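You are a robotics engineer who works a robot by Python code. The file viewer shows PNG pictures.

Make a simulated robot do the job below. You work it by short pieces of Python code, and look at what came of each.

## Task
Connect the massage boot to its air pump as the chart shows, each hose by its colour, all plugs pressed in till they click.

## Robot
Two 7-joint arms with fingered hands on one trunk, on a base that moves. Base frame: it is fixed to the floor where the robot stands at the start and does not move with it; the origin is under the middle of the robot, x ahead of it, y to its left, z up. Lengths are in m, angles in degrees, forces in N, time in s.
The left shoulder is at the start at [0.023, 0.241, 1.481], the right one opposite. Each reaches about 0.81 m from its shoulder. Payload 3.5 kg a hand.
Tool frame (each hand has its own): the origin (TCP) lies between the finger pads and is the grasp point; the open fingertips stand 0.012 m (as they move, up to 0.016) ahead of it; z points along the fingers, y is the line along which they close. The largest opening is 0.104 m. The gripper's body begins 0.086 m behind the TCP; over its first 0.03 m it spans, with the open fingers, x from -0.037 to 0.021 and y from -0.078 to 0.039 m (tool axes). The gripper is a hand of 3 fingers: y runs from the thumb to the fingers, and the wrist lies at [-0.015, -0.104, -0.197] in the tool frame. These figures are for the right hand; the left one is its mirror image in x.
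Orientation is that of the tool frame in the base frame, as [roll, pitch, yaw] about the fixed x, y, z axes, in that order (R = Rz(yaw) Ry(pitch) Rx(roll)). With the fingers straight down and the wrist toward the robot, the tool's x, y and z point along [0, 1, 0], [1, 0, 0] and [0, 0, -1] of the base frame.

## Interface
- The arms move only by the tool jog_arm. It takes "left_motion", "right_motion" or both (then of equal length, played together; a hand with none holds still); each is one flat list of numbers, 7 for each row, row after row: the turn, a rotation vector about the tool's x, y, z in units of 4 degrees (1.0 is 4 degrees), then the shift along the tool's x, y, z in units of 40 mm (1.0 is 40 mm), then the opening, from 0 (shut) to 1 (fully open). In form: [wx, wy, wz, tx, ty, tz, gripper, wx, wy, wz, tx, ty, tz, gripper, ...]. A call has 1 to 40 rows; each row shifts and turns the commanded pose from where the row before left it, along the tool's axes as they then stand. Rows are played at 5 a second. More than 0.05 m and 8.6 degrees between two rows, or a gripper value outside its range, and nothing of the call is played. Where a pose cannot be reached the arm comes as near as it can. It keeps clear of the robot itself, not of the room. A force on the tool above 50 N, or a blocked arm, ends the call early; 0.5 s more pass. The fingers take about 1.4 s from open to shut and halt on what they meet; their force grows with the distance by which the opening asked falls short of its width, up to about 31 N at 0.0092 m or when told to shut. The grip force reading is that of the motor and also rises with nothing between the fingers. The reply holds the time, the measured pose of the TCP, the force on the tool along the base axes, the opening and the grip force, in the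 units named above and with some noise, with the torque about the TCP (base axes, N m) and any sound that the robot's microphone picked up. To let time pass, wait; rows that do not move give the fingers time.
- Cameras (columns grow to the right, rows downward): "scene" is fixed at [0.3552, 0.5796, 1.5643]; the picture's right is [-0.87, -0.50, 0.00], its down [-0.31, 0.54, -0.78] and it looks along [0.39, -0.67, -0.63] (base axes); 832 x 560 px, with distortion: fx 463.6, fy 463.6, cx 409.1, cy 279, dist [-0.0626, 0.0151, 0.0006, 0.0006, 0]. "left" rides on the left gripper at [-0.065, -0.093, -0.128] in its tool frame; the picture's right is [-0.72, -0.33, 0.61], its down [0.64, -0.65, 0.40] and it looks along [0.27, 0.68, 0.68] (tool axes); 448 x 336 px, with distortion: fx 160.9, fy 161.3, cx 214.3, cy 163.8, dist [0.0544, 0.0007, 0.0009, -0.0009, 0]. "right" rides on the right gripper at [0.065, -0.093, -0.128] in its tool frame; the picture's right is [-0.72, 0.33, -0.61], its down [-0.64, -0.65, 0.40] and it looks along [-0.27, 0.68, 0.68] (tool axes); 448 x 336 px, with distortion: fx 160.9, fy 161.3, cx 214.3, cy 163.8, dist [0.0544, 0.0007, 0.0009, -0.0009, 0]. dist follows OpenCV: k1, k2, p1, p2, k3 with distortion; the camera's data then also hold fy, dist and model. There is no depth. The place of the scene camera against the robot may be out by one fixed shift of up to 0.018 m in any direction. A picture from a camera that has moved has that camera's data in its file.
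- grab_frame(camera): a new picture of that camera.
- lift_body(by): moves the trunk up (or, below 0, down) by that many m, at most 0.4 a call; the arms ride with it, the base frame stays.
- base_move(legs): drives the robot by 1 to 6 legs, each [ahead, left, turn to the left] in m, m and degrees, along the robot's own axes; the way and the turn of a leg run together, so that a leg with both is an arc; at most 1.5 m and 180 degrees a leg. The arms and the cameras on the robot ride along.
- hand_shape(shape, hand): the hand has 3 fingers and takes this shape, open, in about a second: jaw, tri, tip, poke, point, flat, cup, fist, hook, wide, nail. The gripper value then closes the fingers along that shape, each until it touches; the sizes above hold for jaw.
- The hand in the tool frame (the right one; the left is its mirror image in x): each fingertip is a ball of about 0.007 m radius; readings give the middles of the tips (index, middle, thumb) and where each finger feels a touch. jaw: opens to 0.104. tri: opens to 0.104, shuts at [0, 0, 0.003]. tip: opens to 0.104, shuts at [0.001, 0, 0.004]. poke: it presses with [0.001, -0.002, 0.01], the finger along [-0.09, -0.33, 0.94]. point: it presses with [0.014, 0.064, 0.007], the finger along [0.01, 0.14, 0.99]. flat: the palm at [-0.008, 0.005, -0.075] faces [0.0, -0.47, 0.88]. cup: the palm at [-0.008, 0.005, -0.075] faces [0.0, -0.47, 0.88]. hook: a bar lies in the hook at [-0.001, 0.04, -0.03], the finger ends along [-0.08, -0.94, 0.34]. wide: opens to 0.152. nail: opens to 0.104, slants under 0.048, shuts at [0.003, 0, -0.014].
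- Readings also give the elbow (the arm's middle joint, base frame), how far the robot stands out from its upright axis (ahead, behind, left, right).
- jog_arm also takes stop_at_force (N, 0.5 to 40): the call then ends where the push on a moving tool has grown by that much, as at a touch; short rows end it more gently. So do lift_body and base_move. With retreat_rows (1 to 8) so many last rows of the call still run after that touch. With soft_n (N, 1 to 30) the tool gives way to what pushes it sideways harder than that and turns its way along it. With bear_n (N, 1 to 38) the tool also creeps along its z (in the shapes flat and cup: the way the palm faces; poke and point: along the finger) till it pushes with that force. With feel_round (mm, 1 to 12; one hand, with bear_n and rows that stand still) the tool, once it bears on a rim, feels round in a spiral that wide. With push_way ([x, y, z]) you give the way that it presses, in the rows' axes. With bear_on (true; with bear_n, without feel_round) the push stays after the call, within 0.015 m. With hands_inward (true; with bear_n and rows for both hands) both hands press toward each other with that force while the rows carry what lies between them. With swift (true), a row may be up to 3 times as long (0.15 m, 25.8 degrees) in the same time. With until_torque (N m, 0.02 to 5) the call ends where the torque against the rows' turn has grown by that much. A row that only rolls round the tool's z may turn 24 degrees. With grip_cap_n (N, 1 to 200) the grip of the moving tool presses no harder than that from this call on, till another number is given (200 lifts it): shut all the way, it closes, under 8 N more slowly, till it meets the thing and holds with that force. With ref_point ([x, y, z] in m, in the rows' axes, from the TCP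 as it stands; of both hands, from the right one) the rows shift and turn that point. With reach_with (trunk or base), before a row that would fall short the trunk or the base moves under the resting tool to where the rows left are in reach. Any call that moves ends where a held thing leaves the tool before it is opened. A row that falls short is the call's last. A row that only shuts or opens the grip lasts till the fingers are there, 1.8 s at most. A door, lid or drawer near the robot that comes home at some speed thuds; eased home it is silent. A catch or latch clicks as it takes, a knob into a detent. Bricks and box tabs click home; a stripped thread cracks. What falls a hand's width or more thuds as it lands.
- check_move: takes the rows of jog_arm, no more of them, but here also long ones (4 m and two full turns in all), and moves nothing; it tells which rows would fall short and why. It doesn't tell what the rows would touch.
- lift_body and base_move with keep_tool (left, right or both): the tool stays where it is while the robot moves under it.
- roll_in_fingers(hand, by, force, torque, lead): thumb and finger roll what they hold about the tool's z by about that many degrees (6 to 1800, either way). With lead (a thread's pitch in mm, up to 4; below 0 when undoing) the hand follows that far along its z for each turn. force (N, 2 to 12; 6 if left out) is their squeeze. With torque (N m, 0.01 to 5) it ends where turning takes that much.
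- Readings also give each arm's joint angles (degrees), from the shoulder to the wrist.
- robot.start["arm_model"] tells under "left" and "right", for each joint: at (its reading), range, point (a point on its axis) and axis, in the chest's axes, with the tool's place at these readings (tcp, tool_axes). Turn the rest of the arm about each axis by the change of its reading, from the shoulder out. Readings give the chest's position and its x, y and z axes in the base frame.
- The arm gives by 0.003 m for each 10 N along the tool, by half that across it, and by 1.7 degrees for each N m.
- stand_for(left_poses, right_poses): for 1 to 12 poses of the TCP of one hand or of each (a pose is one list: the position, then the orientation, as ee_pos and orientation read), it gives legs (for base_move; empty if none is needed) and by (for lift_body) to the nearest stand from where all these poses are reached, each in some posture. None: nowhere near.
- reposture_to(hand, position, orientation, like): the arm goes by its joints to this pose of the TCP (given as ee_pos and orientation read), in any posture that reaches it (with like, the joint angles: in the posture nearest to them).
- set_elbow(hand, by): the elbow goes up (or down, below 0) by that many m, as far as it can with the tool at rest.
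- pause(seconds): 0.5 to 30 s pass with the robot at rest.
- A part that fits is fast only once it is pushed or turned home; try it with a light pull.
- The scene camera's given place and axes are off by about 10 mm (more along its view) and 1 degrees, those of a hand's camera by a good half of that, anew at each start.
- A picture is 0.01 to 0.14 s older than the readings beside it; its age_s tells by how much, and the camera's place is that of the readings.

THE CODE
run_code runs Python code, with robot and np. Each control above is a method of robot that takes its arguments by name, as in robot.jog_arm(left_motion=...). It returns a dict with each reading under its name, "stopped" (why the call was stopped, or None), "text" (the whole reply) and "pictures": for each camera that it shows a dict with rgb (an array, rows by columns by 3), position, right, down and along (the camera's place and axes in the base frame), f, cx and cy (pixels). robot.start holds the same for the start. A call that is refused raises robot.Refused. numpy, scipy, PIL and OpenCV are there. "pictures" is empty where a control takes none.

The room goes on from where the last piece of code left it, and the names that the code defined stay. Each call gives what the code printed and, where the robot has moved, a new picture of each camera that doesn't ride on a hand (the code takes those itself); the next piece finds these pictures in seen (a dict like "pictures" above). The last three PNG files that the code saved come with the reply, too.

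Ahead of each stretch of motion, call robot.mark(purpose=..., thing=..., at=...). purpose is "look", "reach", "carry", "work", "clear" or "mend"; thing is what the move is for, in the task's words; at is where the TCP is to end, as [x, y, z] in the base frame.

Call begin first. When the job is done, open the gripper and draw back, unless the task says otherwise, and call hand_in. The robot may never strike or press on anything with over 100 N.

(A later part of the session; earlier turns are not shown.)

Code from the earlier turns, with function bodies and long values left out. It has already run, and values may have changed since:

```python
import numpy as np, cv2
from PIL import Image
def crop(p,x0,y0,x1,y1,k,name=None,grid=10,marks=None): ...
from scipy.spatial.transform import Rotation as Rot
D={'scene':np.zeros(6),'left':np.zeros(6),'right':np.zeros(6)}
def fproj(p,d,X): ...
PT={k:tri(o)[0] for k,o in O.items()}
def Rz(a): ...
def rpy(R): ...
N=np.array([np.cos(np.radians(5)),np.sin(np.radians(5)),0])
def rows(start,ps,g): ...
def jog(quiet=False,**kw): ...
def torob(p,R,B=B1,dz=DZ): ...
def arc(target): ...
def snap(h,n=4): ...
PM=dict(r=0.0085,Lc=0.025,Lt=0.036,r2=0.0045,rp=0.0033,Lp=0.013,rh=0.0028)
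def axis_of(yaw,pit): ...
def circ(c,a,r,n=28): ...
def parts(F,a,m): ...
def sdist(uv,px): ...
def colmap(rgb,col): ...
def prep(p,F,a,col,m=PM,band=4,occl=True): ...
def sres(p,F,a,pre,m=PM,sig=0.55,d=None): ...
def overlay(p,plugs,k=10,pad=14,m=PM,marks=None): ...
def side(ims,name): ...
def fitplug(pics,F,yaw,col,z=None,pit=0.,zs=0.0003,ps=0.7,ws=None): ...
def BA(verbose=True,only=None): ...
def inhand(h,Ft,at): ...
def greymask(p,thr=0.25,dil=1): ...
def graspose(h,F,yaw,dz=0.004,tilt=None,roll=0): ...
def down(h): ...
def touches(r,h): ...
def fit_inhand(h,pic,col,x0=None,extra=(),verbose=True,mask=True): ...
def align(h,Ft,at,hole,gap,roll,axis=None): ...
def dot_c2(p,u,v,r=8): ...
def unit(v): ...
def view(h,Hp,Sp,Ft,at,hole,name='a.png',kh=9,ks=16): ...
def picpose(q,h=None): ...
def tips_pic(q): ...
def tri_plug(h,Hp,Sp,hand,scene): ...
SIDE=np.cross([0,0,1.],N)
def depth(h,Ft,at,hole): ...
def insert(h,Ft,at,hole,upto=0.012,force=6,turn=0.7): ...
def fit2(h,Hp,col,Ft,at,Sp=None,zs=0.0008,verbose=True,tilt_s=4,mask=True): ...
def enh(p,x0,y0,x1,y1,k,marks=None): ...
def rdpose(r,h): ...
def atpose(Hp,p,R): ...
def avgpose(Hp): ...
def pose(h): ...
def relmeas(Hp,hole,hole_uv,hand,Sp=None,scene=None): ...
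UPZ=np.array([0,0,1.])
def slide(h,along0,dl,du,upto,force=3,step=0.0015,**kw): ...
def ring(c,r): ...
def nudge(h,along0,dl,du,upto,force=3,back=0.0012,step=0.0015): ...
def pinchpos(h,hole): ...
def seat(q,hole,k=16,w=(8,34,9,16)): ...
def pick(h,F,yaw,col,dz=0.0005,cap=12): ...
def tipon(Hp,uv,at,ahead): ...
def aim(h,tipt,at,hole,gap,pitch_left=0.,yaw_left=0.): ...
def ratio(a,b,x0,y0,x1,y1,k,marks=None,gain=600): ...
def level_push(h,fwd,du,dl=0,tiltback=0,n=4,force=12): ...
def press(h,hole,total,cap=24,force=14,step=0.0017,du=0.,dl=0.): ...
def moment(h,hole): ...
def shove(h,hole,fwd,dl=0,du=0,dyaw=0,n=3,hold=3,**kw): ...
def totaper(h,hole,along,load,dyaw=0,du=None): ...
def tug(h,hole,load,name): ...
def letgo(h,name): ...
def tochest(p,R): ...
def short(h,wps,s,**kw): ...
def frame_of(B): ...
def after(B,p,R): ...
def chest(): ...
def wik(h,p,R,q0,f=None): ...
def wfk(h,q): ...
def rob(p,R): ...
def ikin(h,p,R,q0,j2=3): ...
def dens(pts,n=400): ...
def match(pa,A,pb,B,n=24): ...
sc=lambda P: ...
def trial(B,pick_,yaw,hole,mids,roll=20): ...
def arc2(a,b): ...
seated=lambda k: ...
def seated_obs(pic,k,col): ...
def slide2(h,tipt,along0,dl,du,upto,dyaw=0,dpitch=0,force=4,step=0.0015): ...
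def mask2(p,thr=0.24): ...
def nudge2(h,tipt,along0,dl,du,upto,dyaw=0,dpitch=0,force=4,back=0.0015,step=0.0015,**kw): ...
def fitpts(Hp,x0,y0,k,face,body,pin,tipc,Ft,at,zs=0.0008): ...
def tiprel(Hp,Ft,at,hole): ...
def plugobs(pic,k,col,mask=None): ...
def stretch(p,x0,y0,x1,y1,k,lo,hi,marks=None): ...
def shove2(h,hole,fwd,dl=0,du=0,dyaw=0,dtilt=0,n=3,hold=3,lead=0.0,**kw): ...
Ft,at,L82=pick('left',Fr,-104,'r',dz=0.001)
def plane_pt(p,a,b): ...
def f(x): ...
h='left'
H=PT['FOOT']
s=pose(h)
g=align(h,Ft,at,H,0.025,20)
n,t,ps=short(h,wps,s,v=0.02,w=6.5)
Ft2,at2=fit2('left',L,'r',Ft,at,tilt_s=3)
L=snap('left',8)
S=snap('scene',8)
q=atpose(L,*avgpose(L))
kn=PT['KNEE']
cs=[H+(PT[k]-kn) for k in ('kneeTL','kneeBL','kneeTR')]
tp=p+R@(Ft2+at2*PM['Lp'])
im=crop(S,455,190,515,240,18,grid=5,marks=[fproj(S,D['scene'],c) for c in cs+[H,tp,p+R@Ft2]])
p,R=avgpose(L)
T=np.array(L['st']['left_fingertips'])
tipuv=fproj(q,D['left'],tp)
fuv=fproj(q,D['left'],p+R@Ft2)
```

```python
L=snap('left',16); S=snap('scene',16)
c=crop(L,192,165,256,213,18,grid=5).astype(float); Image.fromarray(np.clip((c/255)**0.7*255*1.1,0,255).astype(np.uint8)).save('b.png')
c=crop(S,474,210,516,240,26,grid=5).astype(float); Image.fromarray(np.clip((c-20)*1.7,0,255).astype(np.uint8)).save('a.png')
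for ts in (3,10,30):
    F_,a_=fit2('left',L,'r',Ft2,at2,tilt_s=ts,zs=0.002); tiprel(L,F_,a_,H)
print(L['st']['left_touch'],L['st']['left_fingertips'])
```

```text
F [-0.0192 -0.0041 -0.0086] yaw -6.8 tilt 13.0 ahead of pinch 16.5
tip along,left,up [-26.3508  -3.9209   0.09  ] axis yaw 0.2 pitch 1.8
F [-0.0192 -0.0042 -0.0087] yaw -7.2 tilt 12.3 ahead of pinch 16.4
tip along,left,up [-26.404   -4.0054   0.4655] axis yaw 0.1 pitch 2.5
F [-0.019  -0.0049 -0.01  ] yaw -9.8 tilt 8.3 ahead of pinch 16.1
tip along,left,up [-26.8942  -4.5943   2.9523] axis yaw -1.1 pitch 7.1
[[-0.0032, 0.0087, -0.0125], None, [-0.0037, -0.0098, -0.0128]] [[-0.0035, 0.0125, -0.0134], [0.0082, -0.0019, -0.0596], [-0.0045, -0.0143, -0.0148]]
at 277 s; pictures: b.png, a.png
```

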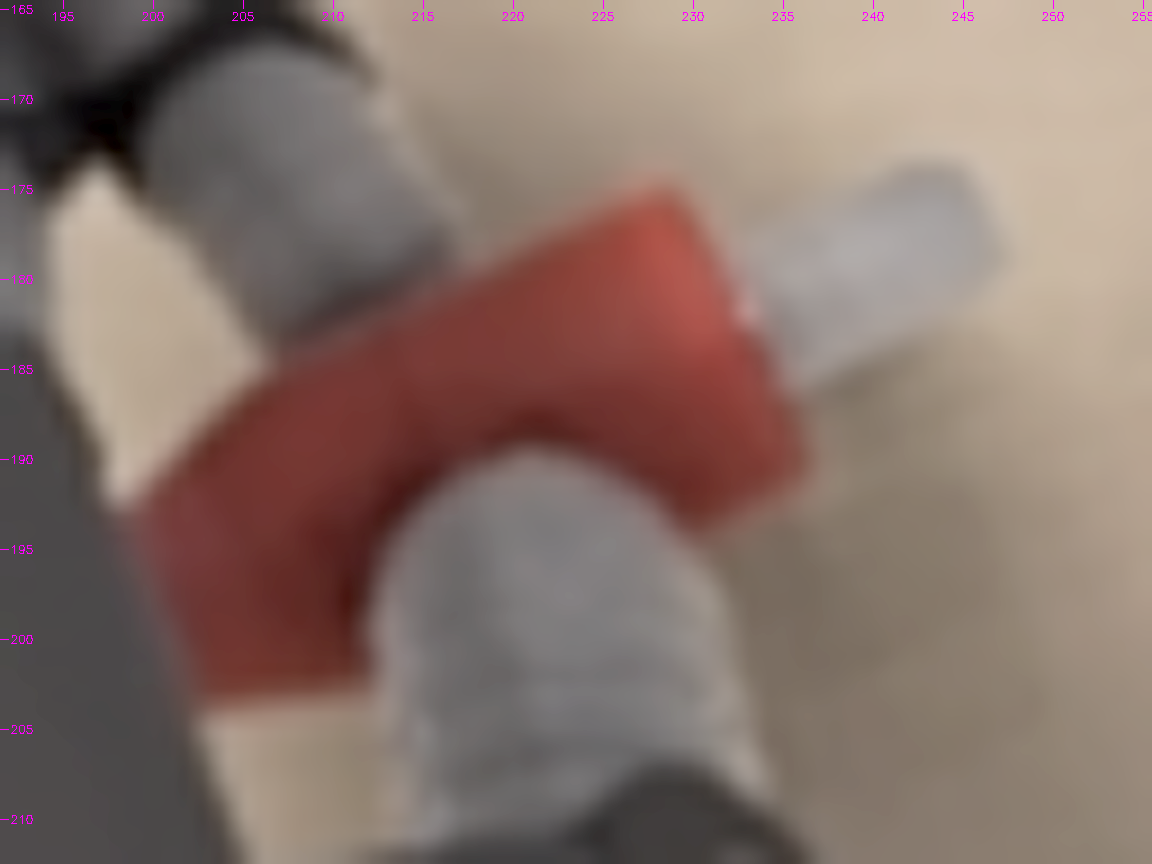

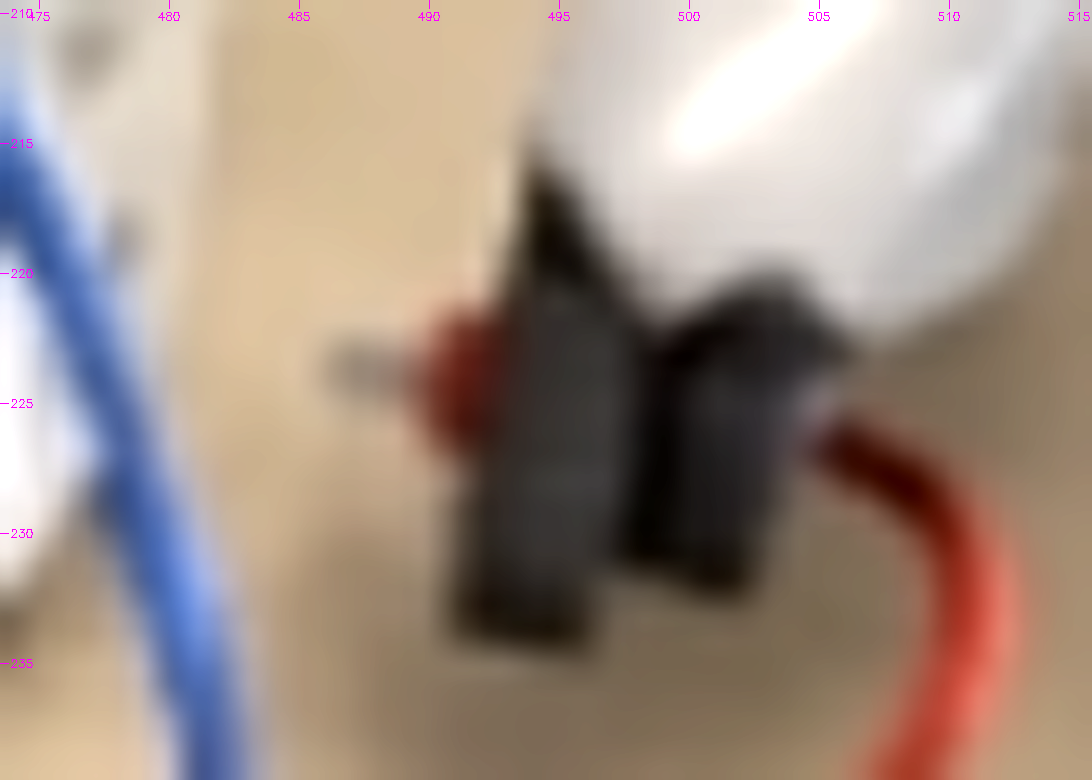

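```python
body=[(640,180),(560,222),(480,265),(400,300),(300,350),(790,485),(720,525),(200,430),(140,495),(220,712),(300,705),(360,700)]
face=[(690,205),(720,265),(775,365),(805,440)]
pin=[(800,220),(880,178),(830,385),(900,352),(980,305),(985,205)]
for zs in (0.0008,0.002,0.004):
    a0=unit([-1,np.tan(np.radians(-2)),np.tan(np.radians(22))])
    F3,a3=fitpts(L,192,165,18,face,body,pin,[],Ft2,a0,zs=zs); tiprel(L,F3,a3,H)
    p,R=avgpose(L); print(fproj(S,D['scene'],p+R@(F3+a3*PM['Lp'])),fproj(S,D['scene'],p+R@F3),fproj(S,D['scene'],p+R@(F3-a3*0.044)))
    if zs==0.002: Fk,ak=F3,a3
p,R=picpose(L); Image.fromarray(overlay(L,[(p+R@Fk,R@ak)],k=12)).save('c.png')
tipuv=fproj(L,D['left'],p+R@(Fk+ak*PM['Lp'])); fuv=fproj(L,D['left'],p+R@Fk)
relmeas(L,H,(269.8,158.5),[tipuv,fuv],S,[(486.1,223.4),(490.5,224.15)])
```

```text
F [-0.0185 -0.0025 -0.0061] yaw 0.1 tilt 24.5 ahead 16.8 bias 0.30 cost 14.8 sd [0.4943 0.629  0.8089 1.7097 2.3376 0.1194]
tip along,left,up [-26.7273  -2.7099  -6.0462] axis yaw 2.7 pitch -11.4
[487.1259 222.5794] [491.7425 223.0053] [506.5424 224.3764]
F [-0.0181 -0.0018 -0.0051] yaw 0.1 tilt 24.2 ahead 16.9 bias 0.39 cost 8.9 sd [0.6576 1.0164 1.3625 1.721  2.3694 0.1506]
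tip along,left,up [-26.8671  -2.4046  -7.1908] axis yaw 2.7 pitch -11.1
[487.0958 222.9794] [491.7153 223.4298] [506.5216 224.8791]
F [-0.0176 -0.0008 -0.0038] yaw 0.1 tilt 24.0 ahead 16.9 bias 0.50 cost 7.6 sd [0.8324 1.3827 1.8742 1.7446 2.4109 0.1825]
tip along,left,up [-27.0895  -1.9802  -8.7921] axis yaw 2.8 pitch -10.9
[487.063  223.5403] [491.6819 224.0055] [506.4849 225.5018]
pose shift [1.1161 1.046  0.4635]
along,left,up [-25.6704  -1.0491  -8.4168] tool [-0.0306 -0.0008  0.0021] [array([0.2, 0. ]), array([ 0.5, -0.4])]
along,left,up [-39.6333  -0.3006  -6.4944] tool [-0.0175 -0.0004 -0.0031] [array([0.3, 0. ]), array([ 0.7, -0.7])]
pinch [-55.1962   1.4202   1.0675]
at 277 s; pictures: c.png
```

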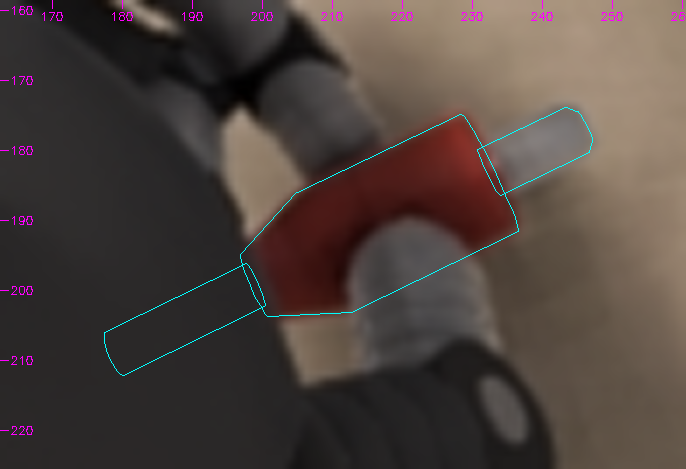

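```python
Ft=np.array([-0.0178,-0.0012,-0.0043]); at=unit([-1,np.tan(np.radians(0.1)),np.tan(np.radians(23.5))])
H2=H-np.array([0.0011,0.00105,0.00046]); tipt=Ft+at*PM['Lp']
g=aim(h,tipt,at,H2,0.011,0.0,0.0); s=pose(h); print(g[0],Rot.from_matrix(g[1]).as_euler('xyz',degrees=True))
n,t,ps=short(h,[g],s,v=0.007,w=2.8); print(n,t,len(ps))
if n==0:
    robot.mark(purpose='carry',thing='red plug to the FOOT socket',at=[float(v) for v in g[0]])
    r=jog(left_motion=rows(s,ps,0.0))
    L=snap('left',16); S=snap('scene',16); q=atpose(L,*avgpose(L))
    c=crop(L,195,155,275,213,15,grid=5,marks=[fproj(q,D['left'],H2)]).astype(float); Image.fromarray(np.clip((c/255)**0.7*255*1.1,0,255).astype(np.uint8)).save('b.png')
    c=crop(S,470,205,512,237,26,grid=5).astype(float); Image.fromarray(np.clip((c-20)*1.7,0,255).astype(np.uint8)).save('a.png')
    tiprel(L,Ft,at,H2); p,R=avgpose(L); print(fproj(S,D['scene'],p+R@tipt),fproj(S,D['scene'],p+R@Ft),fproj(q,D['left'],H2))
    p,R=picpose(L); Image.fromarray(overlay(L,[(p+R@Ft,R@at)],k=12)).save('c.png')
```

```text
plug now: yaw 3.0 pitch -10.4
[ 0.7185 -0.5128  0.8292] [-158.4131   22.0458 -166.6502]
0 every row is in reach 6
t 278.9 stopped None
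left [0.7192, -0.5105, 0.8281] [-158.4, 21.9, -166.6] F [0.3, 1.5, -0.5] T [0.0, -0.02, -0.05] w 0.0102 14.7 q [14.4, -0.1, -39.1, 85.1, -18.8, -101.0, 159.5] tips [[-0.0035, 0.0125, -0.0134], [0.0082, -0.0019, -0.0596], [-0.005, -0.0132, -0.0152]]
  > left_touch: [[-0.003, 0.0079, -0.0124], -, [-0.0052, -0.0086, -0.0118]]
  > left joints allow a turn about the tool's z of: [360.0, -20.0]
tip along,left,up [-9.9924  1.8889 -0.7494] axis yaw 5.1 pitch -0.1
[481.7454 220.4742] [486.3958 221.6291] [256.4544 173.312 ]
at 279 s; pictures: scene, b.png, a.png, c.png
```

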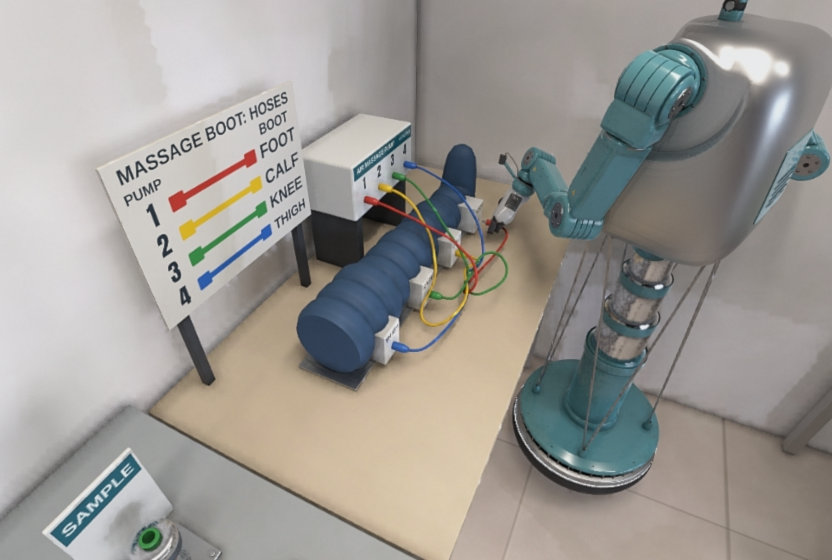

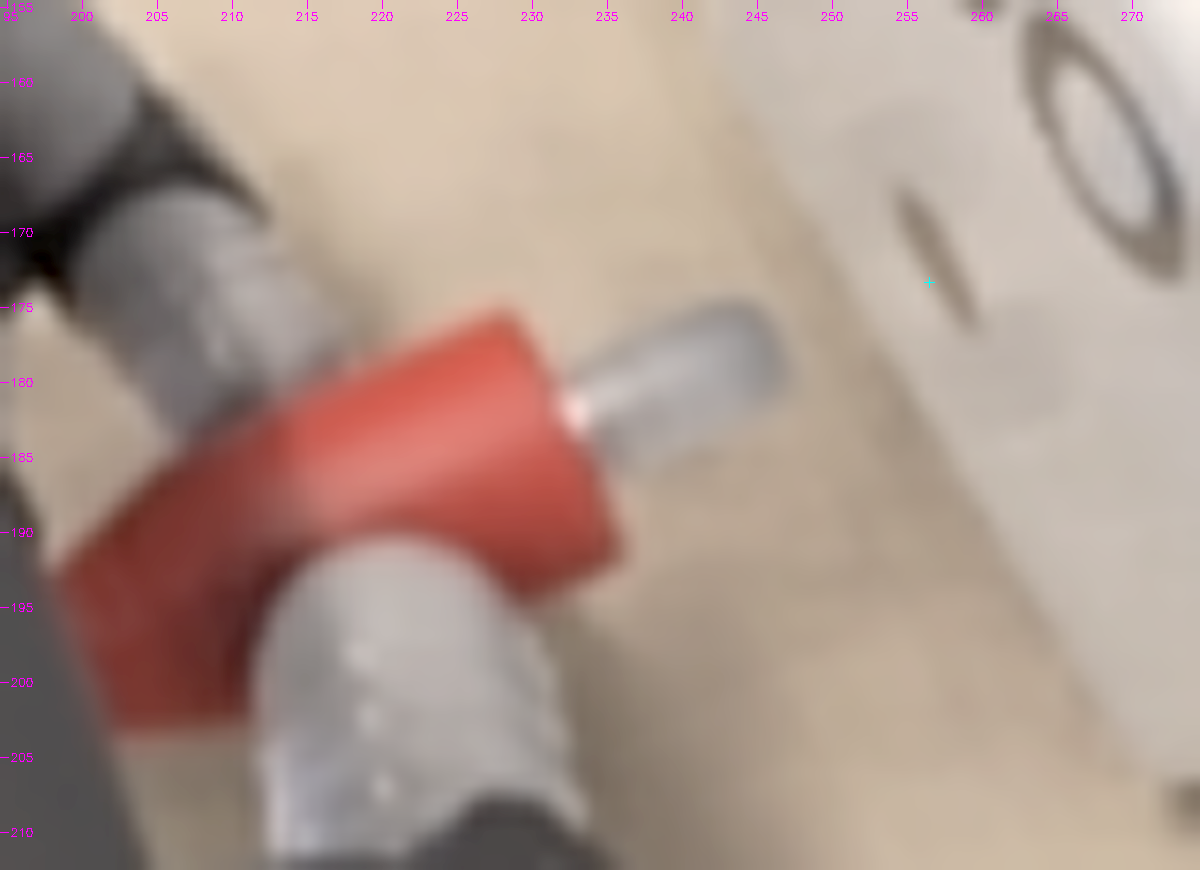

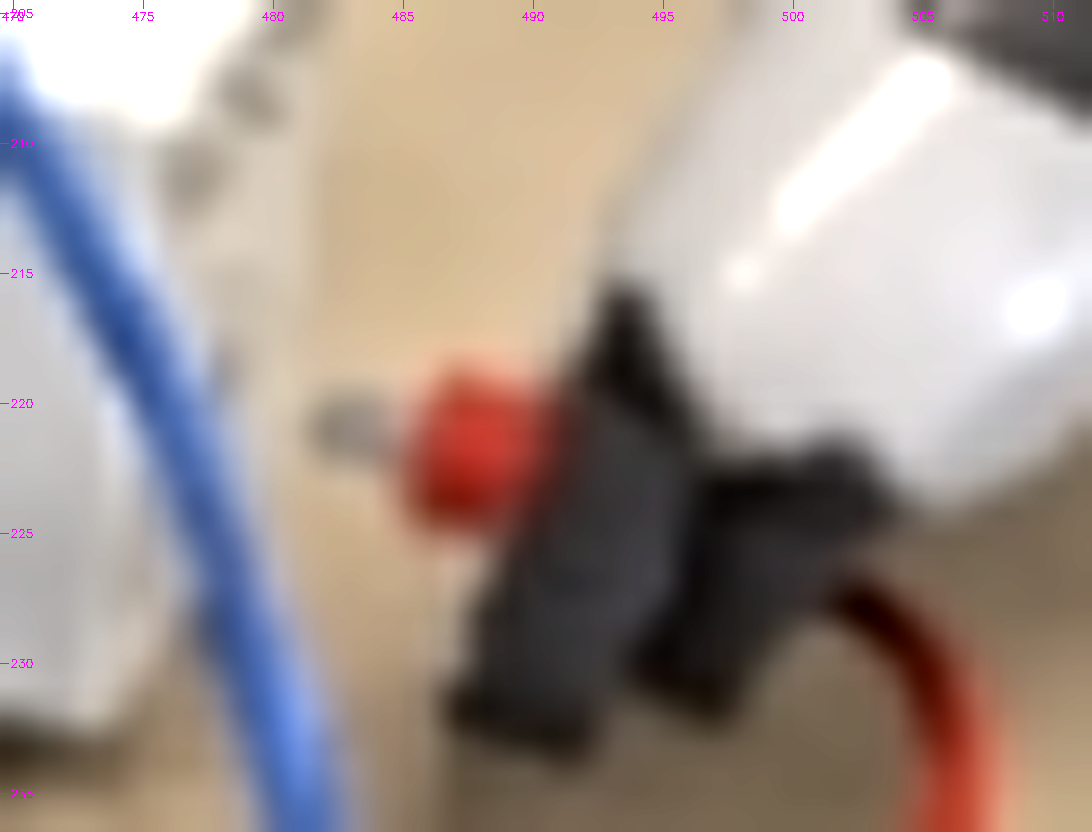

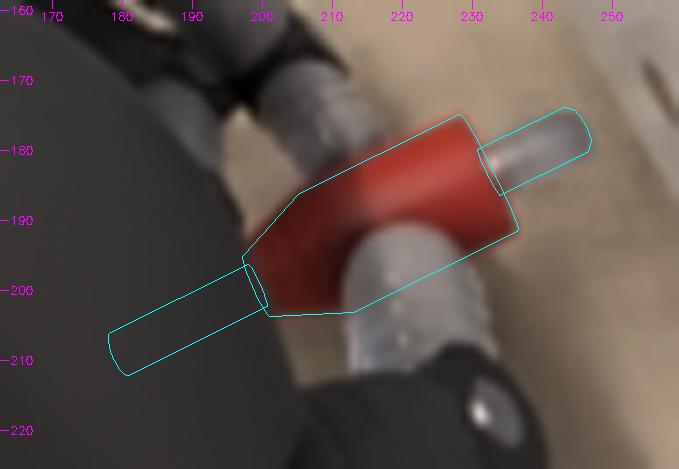

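```python
body=[(480,310),(420,338),(360,366),(290,400),(210,442),(610,568),(540,598),(150,495),(80,560),(130,740),(190,736),(240,730)]
face=[(525,335),(548,378),(598,470),(620,535)]
pin=[(610,355),(690,313),(655,475),(720,445),(775,405),(777,335)]
for zs in (0.002,0.004):
    F3,a3=fitpts(L,195,155,15,face,body,pin,[],Ft,at,zs=zs); tiprel(L,F3,a3,H2)
p,R=picpose(L)
tipuv=fproj(L,D['left'],p+R@(F3+a3*PM['Lp'])); fuv=fproj(L,D['left'],p+R@F3); print(tipuv,fuv)
relmeas(L,H,(257.0,171.8),[tipuv,fuv],S,[(481.5,220.9),(485.9,221.8)]);
```

```text
F [-0.0182 -0.0025 -0.0054] yaw -3.1 tilt 21.3 ahead 16.5 bias 0.28 cost 12.2 sd [0.6731 1.0369 1.3909 1.6044 2.39   0.1513]
tip along,left,up [-10.1351   0.5768   1.5559] axis yaw 3.0 pitch 3.0
F [-0.0175 -0.0012 -0.0037] yaw -3.0 tilt 21.2 ahead 16.5 bias 0.41 cost 10.0 sd [0.864  1.4196 1.9242 1.6418 2.4416 0.1815]
tip along,left,up [-10.0851   1.1374  -0.6118] axis yaw 3.1 pitch 3.0
[246.0211 177.1903] [232.3274 183.51  ]
pose shift [0.1282 0.0158 0.0328]
along,left,up [-10.8117   0.6759  -3.0118] tool [-0.0301 -0.0008  0.003 ] [array([0., 0.]), array([ 0.1, -0.1])]
along,left,up [-25.0819   0.7746  -2.2464] tool [-0.0173 -0.001  -0.0033] [array([0.2, 0.1]), array([ 0.5, -0.4])]
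pinch [-41.4586   3.022    2.1251]
at 279 s; pictures: none, as the robot has not moved
```

```python
Ft=np.array([-0.0174,-0.0011,-0.0036]); at=unit([-1,np.tan(np.radians(-2)),np.tan(np.radians(23.5))]); tipt=Ft+at*PM['Lp']
p,R=pose(h)
robot.mark(purpose='work',thing='red plug into the FOOT socket',at=[float(v) for v in p+0.024*N+[0,0,0.0025]])
r=slide2(h,tipt,-0.0107,-0.0006,0.0025,0.007,1.0,0.0,force=4)
def look():
    global L,S,q
    L=snap('left',12); S=snap('scene',12); q=atpose(L,*avgpose(L))
    c=crop(L,195,155,275,213,15,grid=5,marks=[fproj(q,D['left'],H)]).astype(float); Image.fromarray(np.clip((c/255)**0.7*255*1.1,0,255).astype(np.uint8)).save('b.png')
    c=crop(S,466,203,508,235,22,grid=5).astype(float); Image.fromarray(np.clip((c-20)*1.5,0,255).astype(np.uint8)).save('a.png')
look(); tiprel(L,Ft,at,H); print(pinchpos(h,H))
```

```text
t 281.3 stopped stopped in row 9 (left hand): the force on the tool changed by as much as was asked; the commanded pose now lies on the row's line, as far along as the tool got
left [0.7342, -0.5113, 0.8326] [-158.4, 22.1, -165.7] F [-0.7, 1.1, -0.8] T [-0.02, -0.03, -0.04] w 0.01 14.8 q [16.2, -0.7, -37.6, 83.0, -18.5, -100.7, 159.0] tips [[-0.0035, 0.0125, -0.0134], [0.0082, -0.0019, -0.0596], [-0.0018, -0.0138, -0.0154]]
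  > left_touch: [[-0.002, 0.0075, -0.0122], -, [-0.0043, -0.0101, -0.011]]
  > left joints allow a turn about the tool's z of: [360.0, -30.0]
  > stopped in row 9 (left hand): the force on the tool changed by as much as was asked; the commanded pose now lies on the row's line, as far along as the tool got
tip now about: depth 3.8 mm, moved left -0.7 up 3.2
tip along,left,up [ 3.18   -0.3972  1.3612] axis yaw 4.1 pitch 0.7
[-28.6814   1.3342   4.7865]
at 281 s; pictures: scene, b.png, a.png
```

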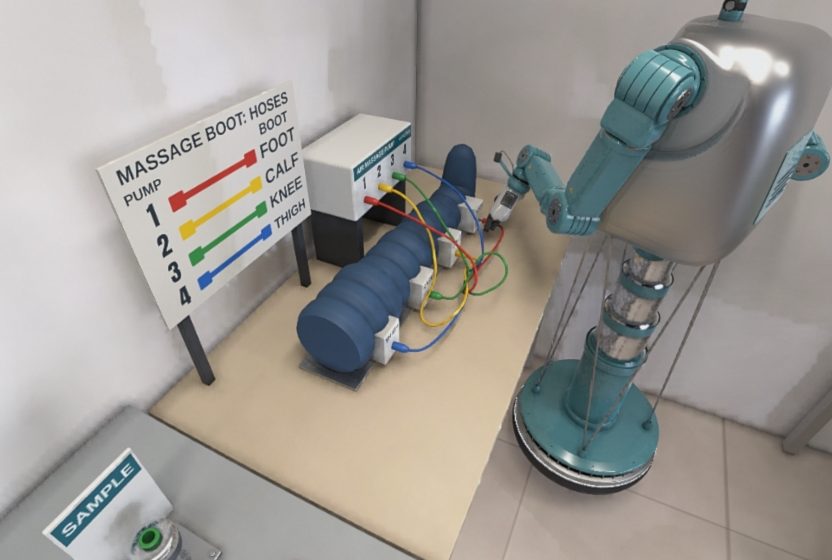

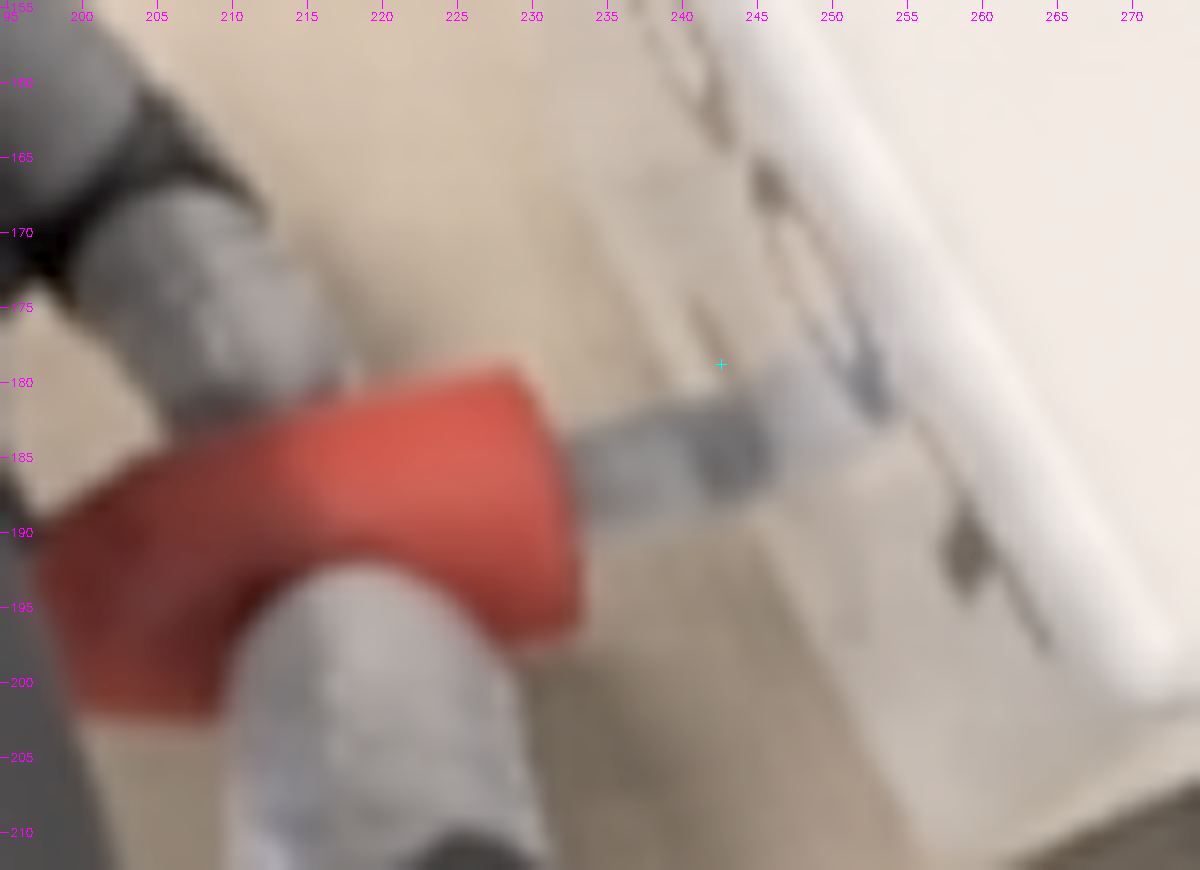

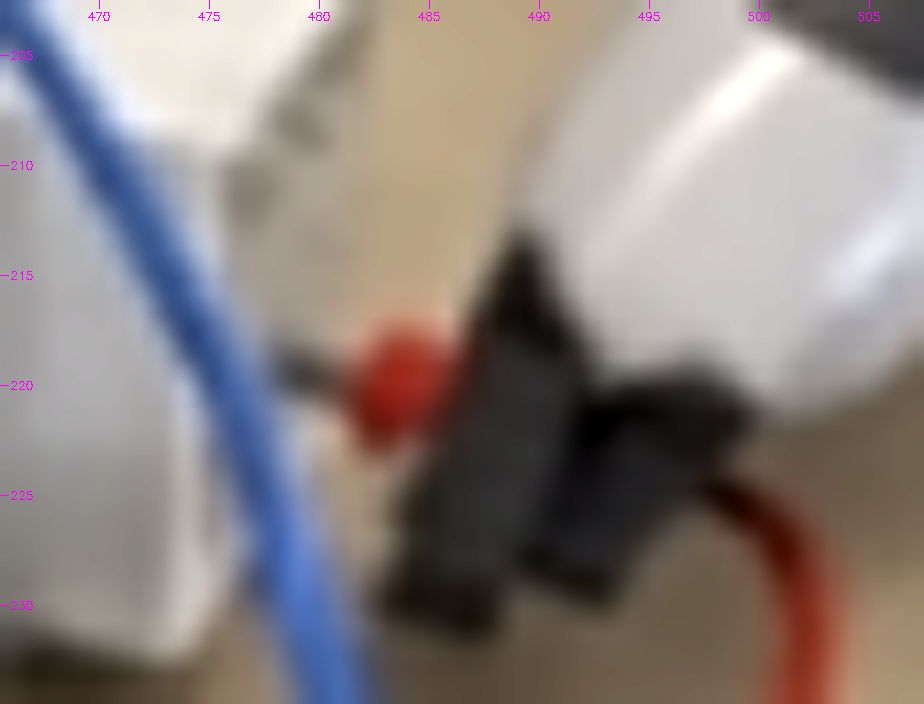

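```python
L=snap('left',20); S=snap('scene',20); q=atpose(L,*avgpose(L))
c=crop(L,195,165,259,210,19,grid=5).astype(float); Image.fromarray(np.clip((c/255)**0.8*255*1.1,0,255).astype(np.uint8)).save('b.png')
Image.fromarray(enh(L,232,168,256,194,36)).save('c.png')
Image.fromarray(enh(S,472,212,492,228,50)).save('a.png')
print(fproj(q,D['left'],H))
```

```text
[242.6247 178.7729]
at 281 s; pictures: b.png, c.png, a.png
```

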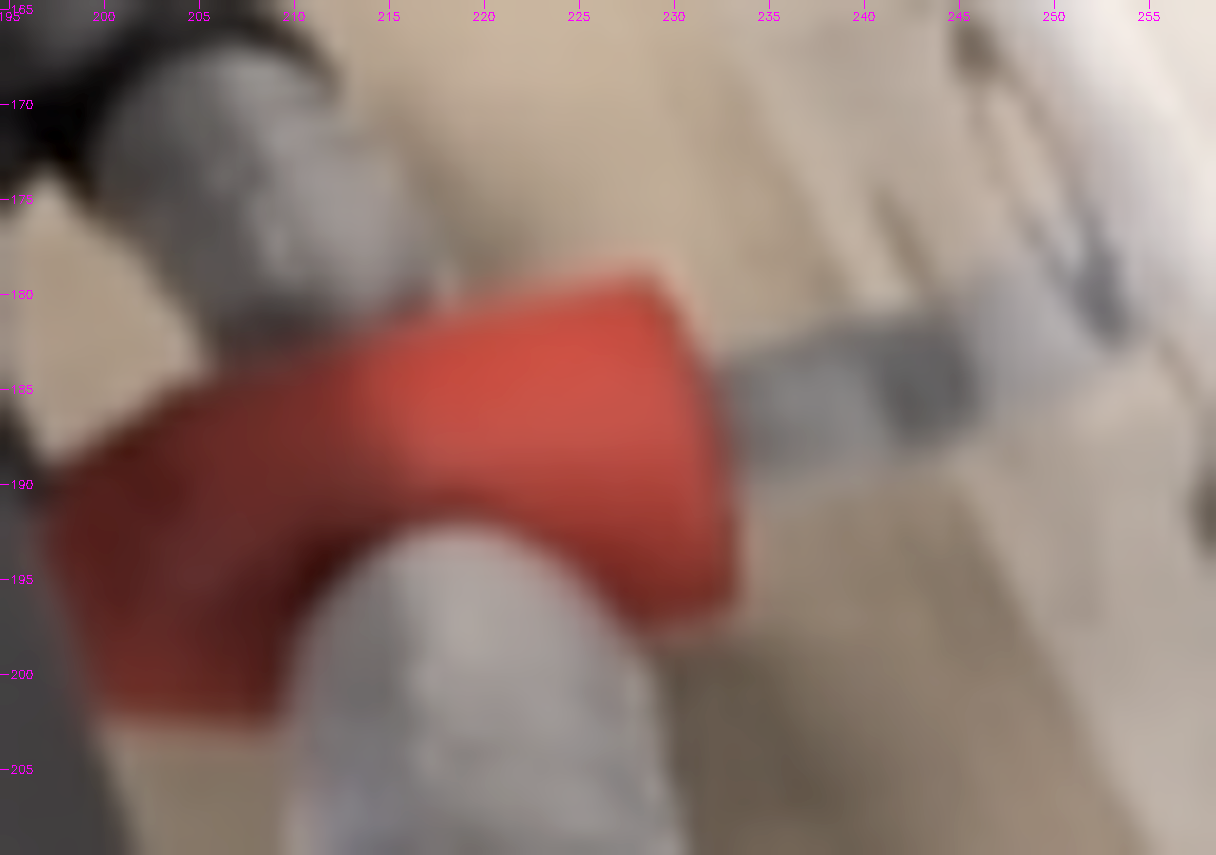

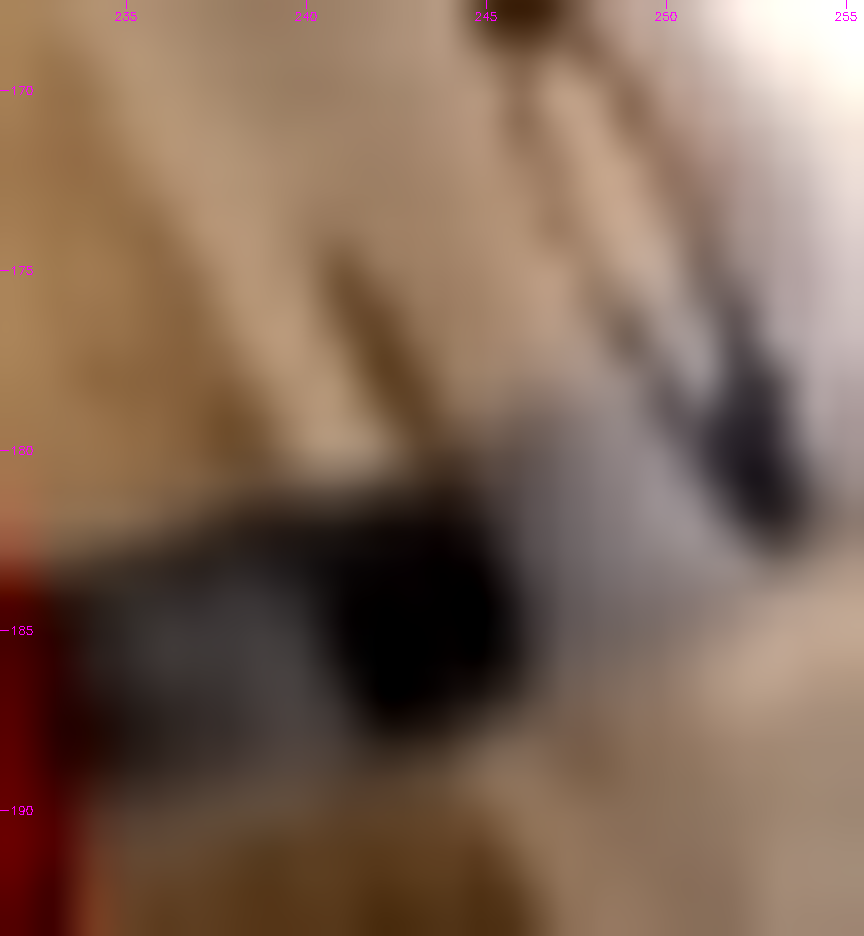

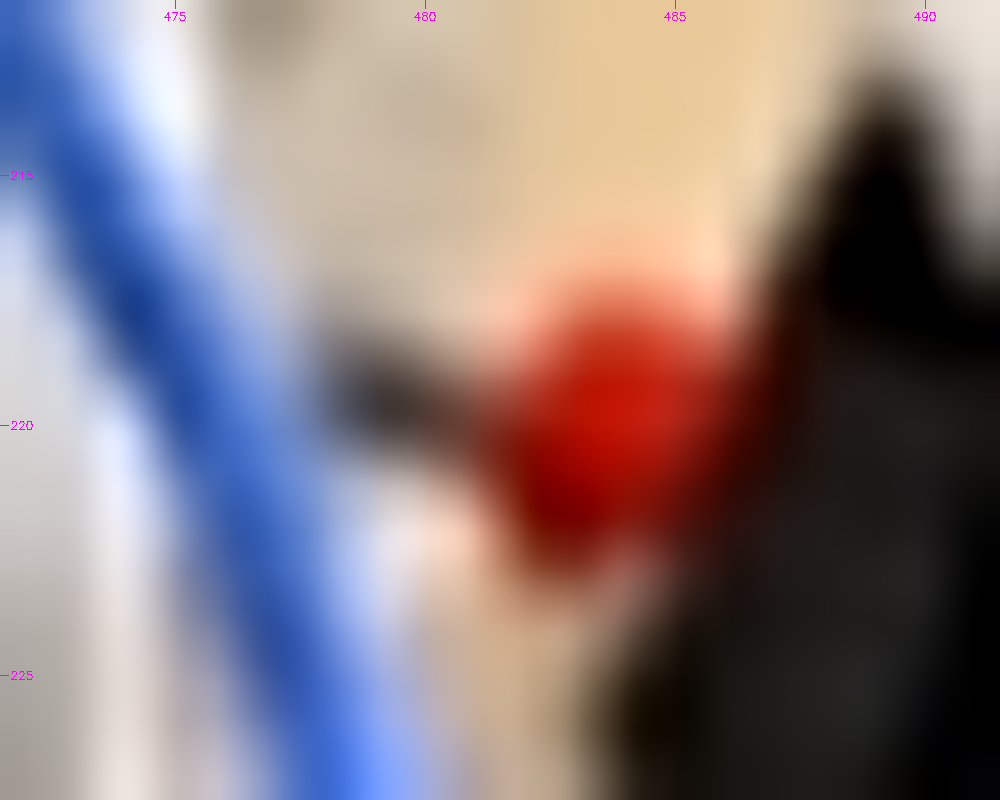

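```python
body=[(610,272),(540,285),(470,303),(380,328),(280,356),(715,618),(670,634),(150,405),(80,455),(120,722),(190,730),(260,735)]
face=[(672,300),(700,355),(727,435),(741,520),(744,575)]
pin=[(760,345),(840,320),(910,308),(780,510),(850,483),(930,455),(975,385),(962,340)]
for zs in (0.001,0.002,0.004):
    F3,a3=fitpts(L,195,165,19,face,body,pin,[],Ft,at,zs=zs); tiprel(L,F3,a3,H)
    if zs==0.002: Fk,ak=F3,a3
p,R=picpose(L)
tipuv=fproj(L,D['left'],p+R@(Fk+ak*PM['Lp'])); fuv=fproj(L,D['left'],p+R@Fk); print(tipuv,fuv)
relmeas(L,H,(243.0,179.1),[tipuv,fuv],S,[(478.4,219.3),(482.6,220.25)]);
Image.fromarray(overlay(L,[(p+R@Fk,R@ak)],k=12)).save('c.png')
p,R=avgpose(L); Image.fromarray(overlay(S,[(p+R@Fk,R@ak)],k=24,pad=5)).save('a.png')
```

```text
F [-0.0158 -0.0081 -0.0109] yaw -21.0 tilt 11.9 ahead 15.6 bias 0.16 cost 8.1 sd [0.3606 0.7529 1.2071 1.2754 2.6508 0.1236]
tip along,left,up [-2.2762 -8.3148 13.3804] axis yaw -10.4 pitch 17.4
F [-0.0158 -0.0081 -0.0109] yaw -21.0 tilt 11.8 ahead 15.6 bias 0.16 cost 4.8 sd [0.6021 1.2759 1.9734 1.4019 2.9333 0.1549]
tip along,left,up [-2.2912 -8.3219 13.4372] axis yaw -10.3 pitch 17.4
F [-0.0158 -0.0082 -0.0109] yaw -21.0 tilt 11.7 ahead 15.6 bias 0.16 cost 3.9 sd [0.9199 1.9586 2.9948 1.6363 3.4543 0.2054]
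tip along,left,up [-2.302  -8.3359 13.508 ] axis yaw -10.3 pitch 17.5
[244.9782 184.0907] [229.6685 187.9226]
pose shift [-0.2139  0.3982  0.0764]
along,left,up [-0.0706 -4.294  -3.5091] tool [-0.0249 -0.0039  0.0063] [array([0.1, 0. ]), array([ 0.3, -0.2])]
along,left,up [-14.8706  -1.8821  -1.5049] tool [-0.0125 -0.0021 -0.0021] [array([0.3, 0.1]), array([ 0.8, -0.6])]
pinch [-28.8598   1.7495   4.8629]
at 281 s; pictures: c.png, a.png
```

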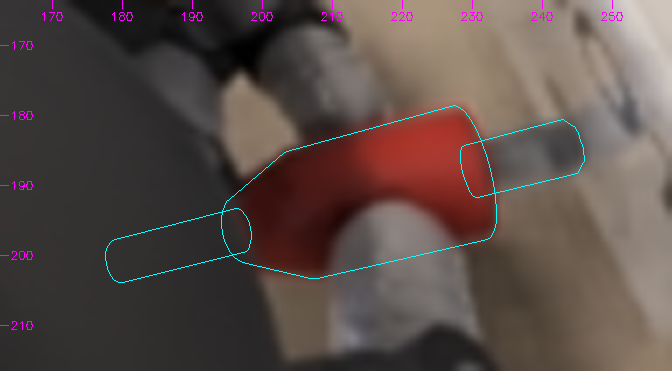

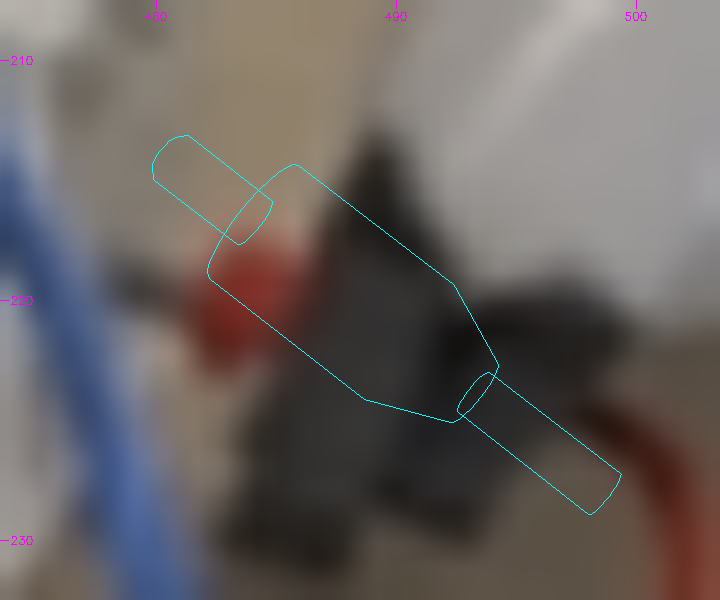

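```python
for zs in (0.001,0.002,0.004):
    F3,a3=fitpts(L,195,165,19,face,body,pin,[],np.array([-0.0135,-0.002,-0.002]),unit([-1,np.tan(np.radians(-6)),np.tan(np.radians(38))]),zs=zs); tiprel(L,F3,a3,H)
    if zs==0.002: Fk,ak=F3,a3
p,R=picpose(L)
tipuv=fproj(L,D['left'],p+R@(Fk+ak*PM['Lp'])); fuv=fproj(L,D['left'],p+R@Fk); print(tipuv,fuv)
relmeas(L,H,(243.0,179.1),[tipuv,fuv],S,[(478.4,219.3),(482.6,220.25)]);
Image.fromarray(overlay(L,[(p+R@Fk,R@ak)],k=12)).save('c.png')
p,R=avgpose(L); Image.fromarray(overlay(S,[(p+R@Fk,R@ak)],k=24,pad=5)).save('a.png')
r=robot.grab_frame(camera='left'); print(r['text'][:600])
```

```text
F [-0.0142 -0.0038 -0.004 ] yaw -7.0 tilt 36.2 ahead 16.1 bias 0.21 cost 9.0 sd [0.4147 0.5925 0.7971 1.4214 1.7672 0.1198]
tip along,left,up [-0.2553 -5.239  -1.1332] axis yaw -3.9 pitch -9.8
F [-0.0139 -0.0033 -0.0032] yaw -7.2 tilt 35.8 ahead 16.3 bias 0.28 cost 5.4 sd [0.5576 0.8981 1.2589 1.4472 1.8243 0.1436]
tip along,left,up [-0.2011 -5.0249 -2.0563] axis yaw -3.9 pitch -9.4
F [-0.0134 -0.0024 -0.0019] yaw -7.5 tilt 35.4 ahead 16.5 bias 0.38 cost 4.0 sd [0.7277 1.2341 1.7541 1.4852 1.908  0.1728]
tip along,left,up [-0.1233 -4.7004 -3.461 ] axis yaw -4.0 pitch -8.9
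[244.884  184.1242] [230.6431 187.6546]
pose shift [-0.2139  0.3982  0.0764]
along,left,up [-0.165  -4.285  -3.5089] tool [-0.0248 -0.0039  0.0063] [array([0.1, 0. ]), array([ 0.3, -0.2])]
along,left,up [-13.9245  -2.0144  -1.6335] tool [-0.0133 -0.0022 -0.0016] [array([0.2, 0. ]), array([ 0.5, -0.4])]
pinch [-28.8598   1.7495   4.8629]
taken
at 281 s; pictures: c.png, a.png
```

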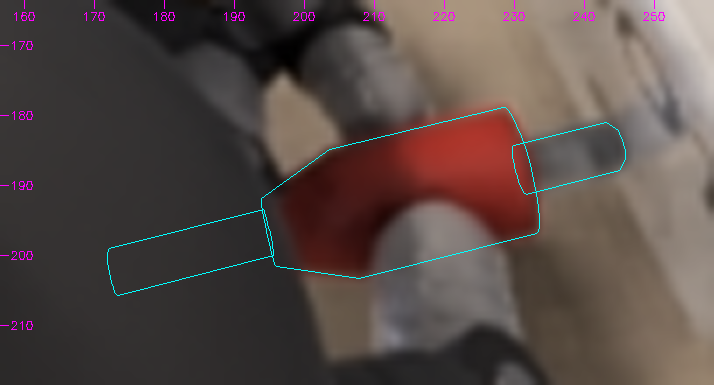

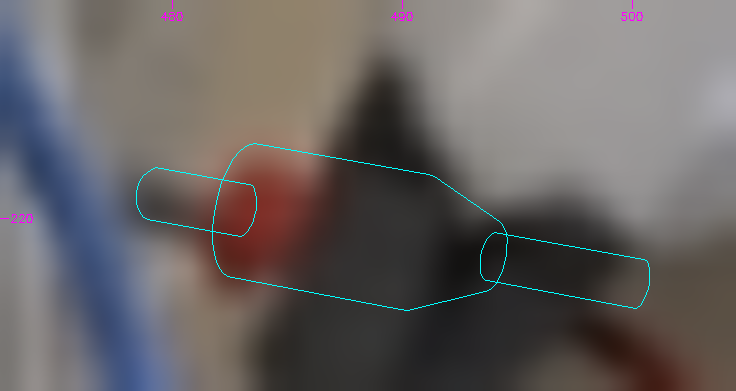

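```python
Ft=np.array([-0.0133,-0.0022,-0.0017]); at=unit([-1,np.tan(np.radians(-7.4)),np.tan(np.radians(35.5))]); tipt=Ft+at*PM['Lp']
s=pose(h); p,R=s; t0=p+R@tipt
rot=lambda f:Rz(9*f)@Rot.from_rotvec(-SIDE*np.radians(6*f)).as_matrix()@R
c=0.0050*SIDE+0.0032*UPZ
ps=[(t0-b*N+f*c-rot(f)@tipt,rot(f)) for b,f in ((0.002,0.12),(0.003,0.4),(0.003,0.7),(0.003,0.92),(0.003,1))]
print(robot.check_move(left_motion=rows(s,ps,0))['text'].split('\n')[0])
p2,R2=ps[-1]; print(p2,'low pts',[np.round(p2+R2@np.array(v),3) for v in ([0.022,0.055,-0.025],[0.0,0.055,-0.02],[0.0,-0.05,-0.03])],'wrist',p2+R2@np.array([0.015,-0.104,-0.197]))
robot.mark(purpose='mend',thing='re-aim the red plug at the FOOT socket',at=[float(v) for v in p2])
r=jog(left_motion=rows(s,ps,0.0))
L=snap('left',16); S=snap('scene',16); q=atpose(L,*avgpose(L))
c=crop(L,195,165,259,210,19,grid=5).astype(float); Image.fromarray(np.clip((c/255)**0.8*255*1.1,0,255).astype(np.uint8)).save('b.png')
Image.fromarray(enh(S,472,212,502,232,36)).save('a.png')
print(fproj(q,D['left'],H)); tiprel(L,Ft,at,H); print(pinchpos(h,H))
p,R=picpose(L); Image.fromarray(overlay(L,[(p+R@Ft,R@at)],k=12)).save('c.png')
```

```text
every row is in reach
[ 0.7315 -0.5098  0.8323] low pts [array([ 0.689, -0.463,  0.824]), array([ 0.709, -0.456,  0.83 ]), array([ 0.725, -0.55 ,  0.874])] wrist [ 0.632  -0.5755  1.0211]
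t 282.8 stopped None
left [0.7331, -0.5102, 0.833] [-157.1, 28.0, -156.0] F [-0.2, 1.0, 0.9] T [0.0, 0.01, -0.07] w 0.01 15.4 q [17.1, -2.1, -41.1, 79.4, -21.9, -101.8, 172.3] tips [[-0.0035, 0.0125, -0.0134], [0.0082, -0.0019, -0.0596], [-0.0018, -0.0138, -0.0154]]
  > left_touch: [[-0.002, 0.0077, -0.0115], -, [-0.0042, -0.0106, -0.0111]]
  > left joints allow a turn about the tool's z of: [240.0, 0.0]
[246.7957 183.6087]
tip along,left,up [-2.0497  0.0606 -0.1673] axis yaw 5.1 pitch -3.1
[-31.9158   1.3073   5.3934]
at 283 s; pictures: scene, b.png, a.png, c.png
```

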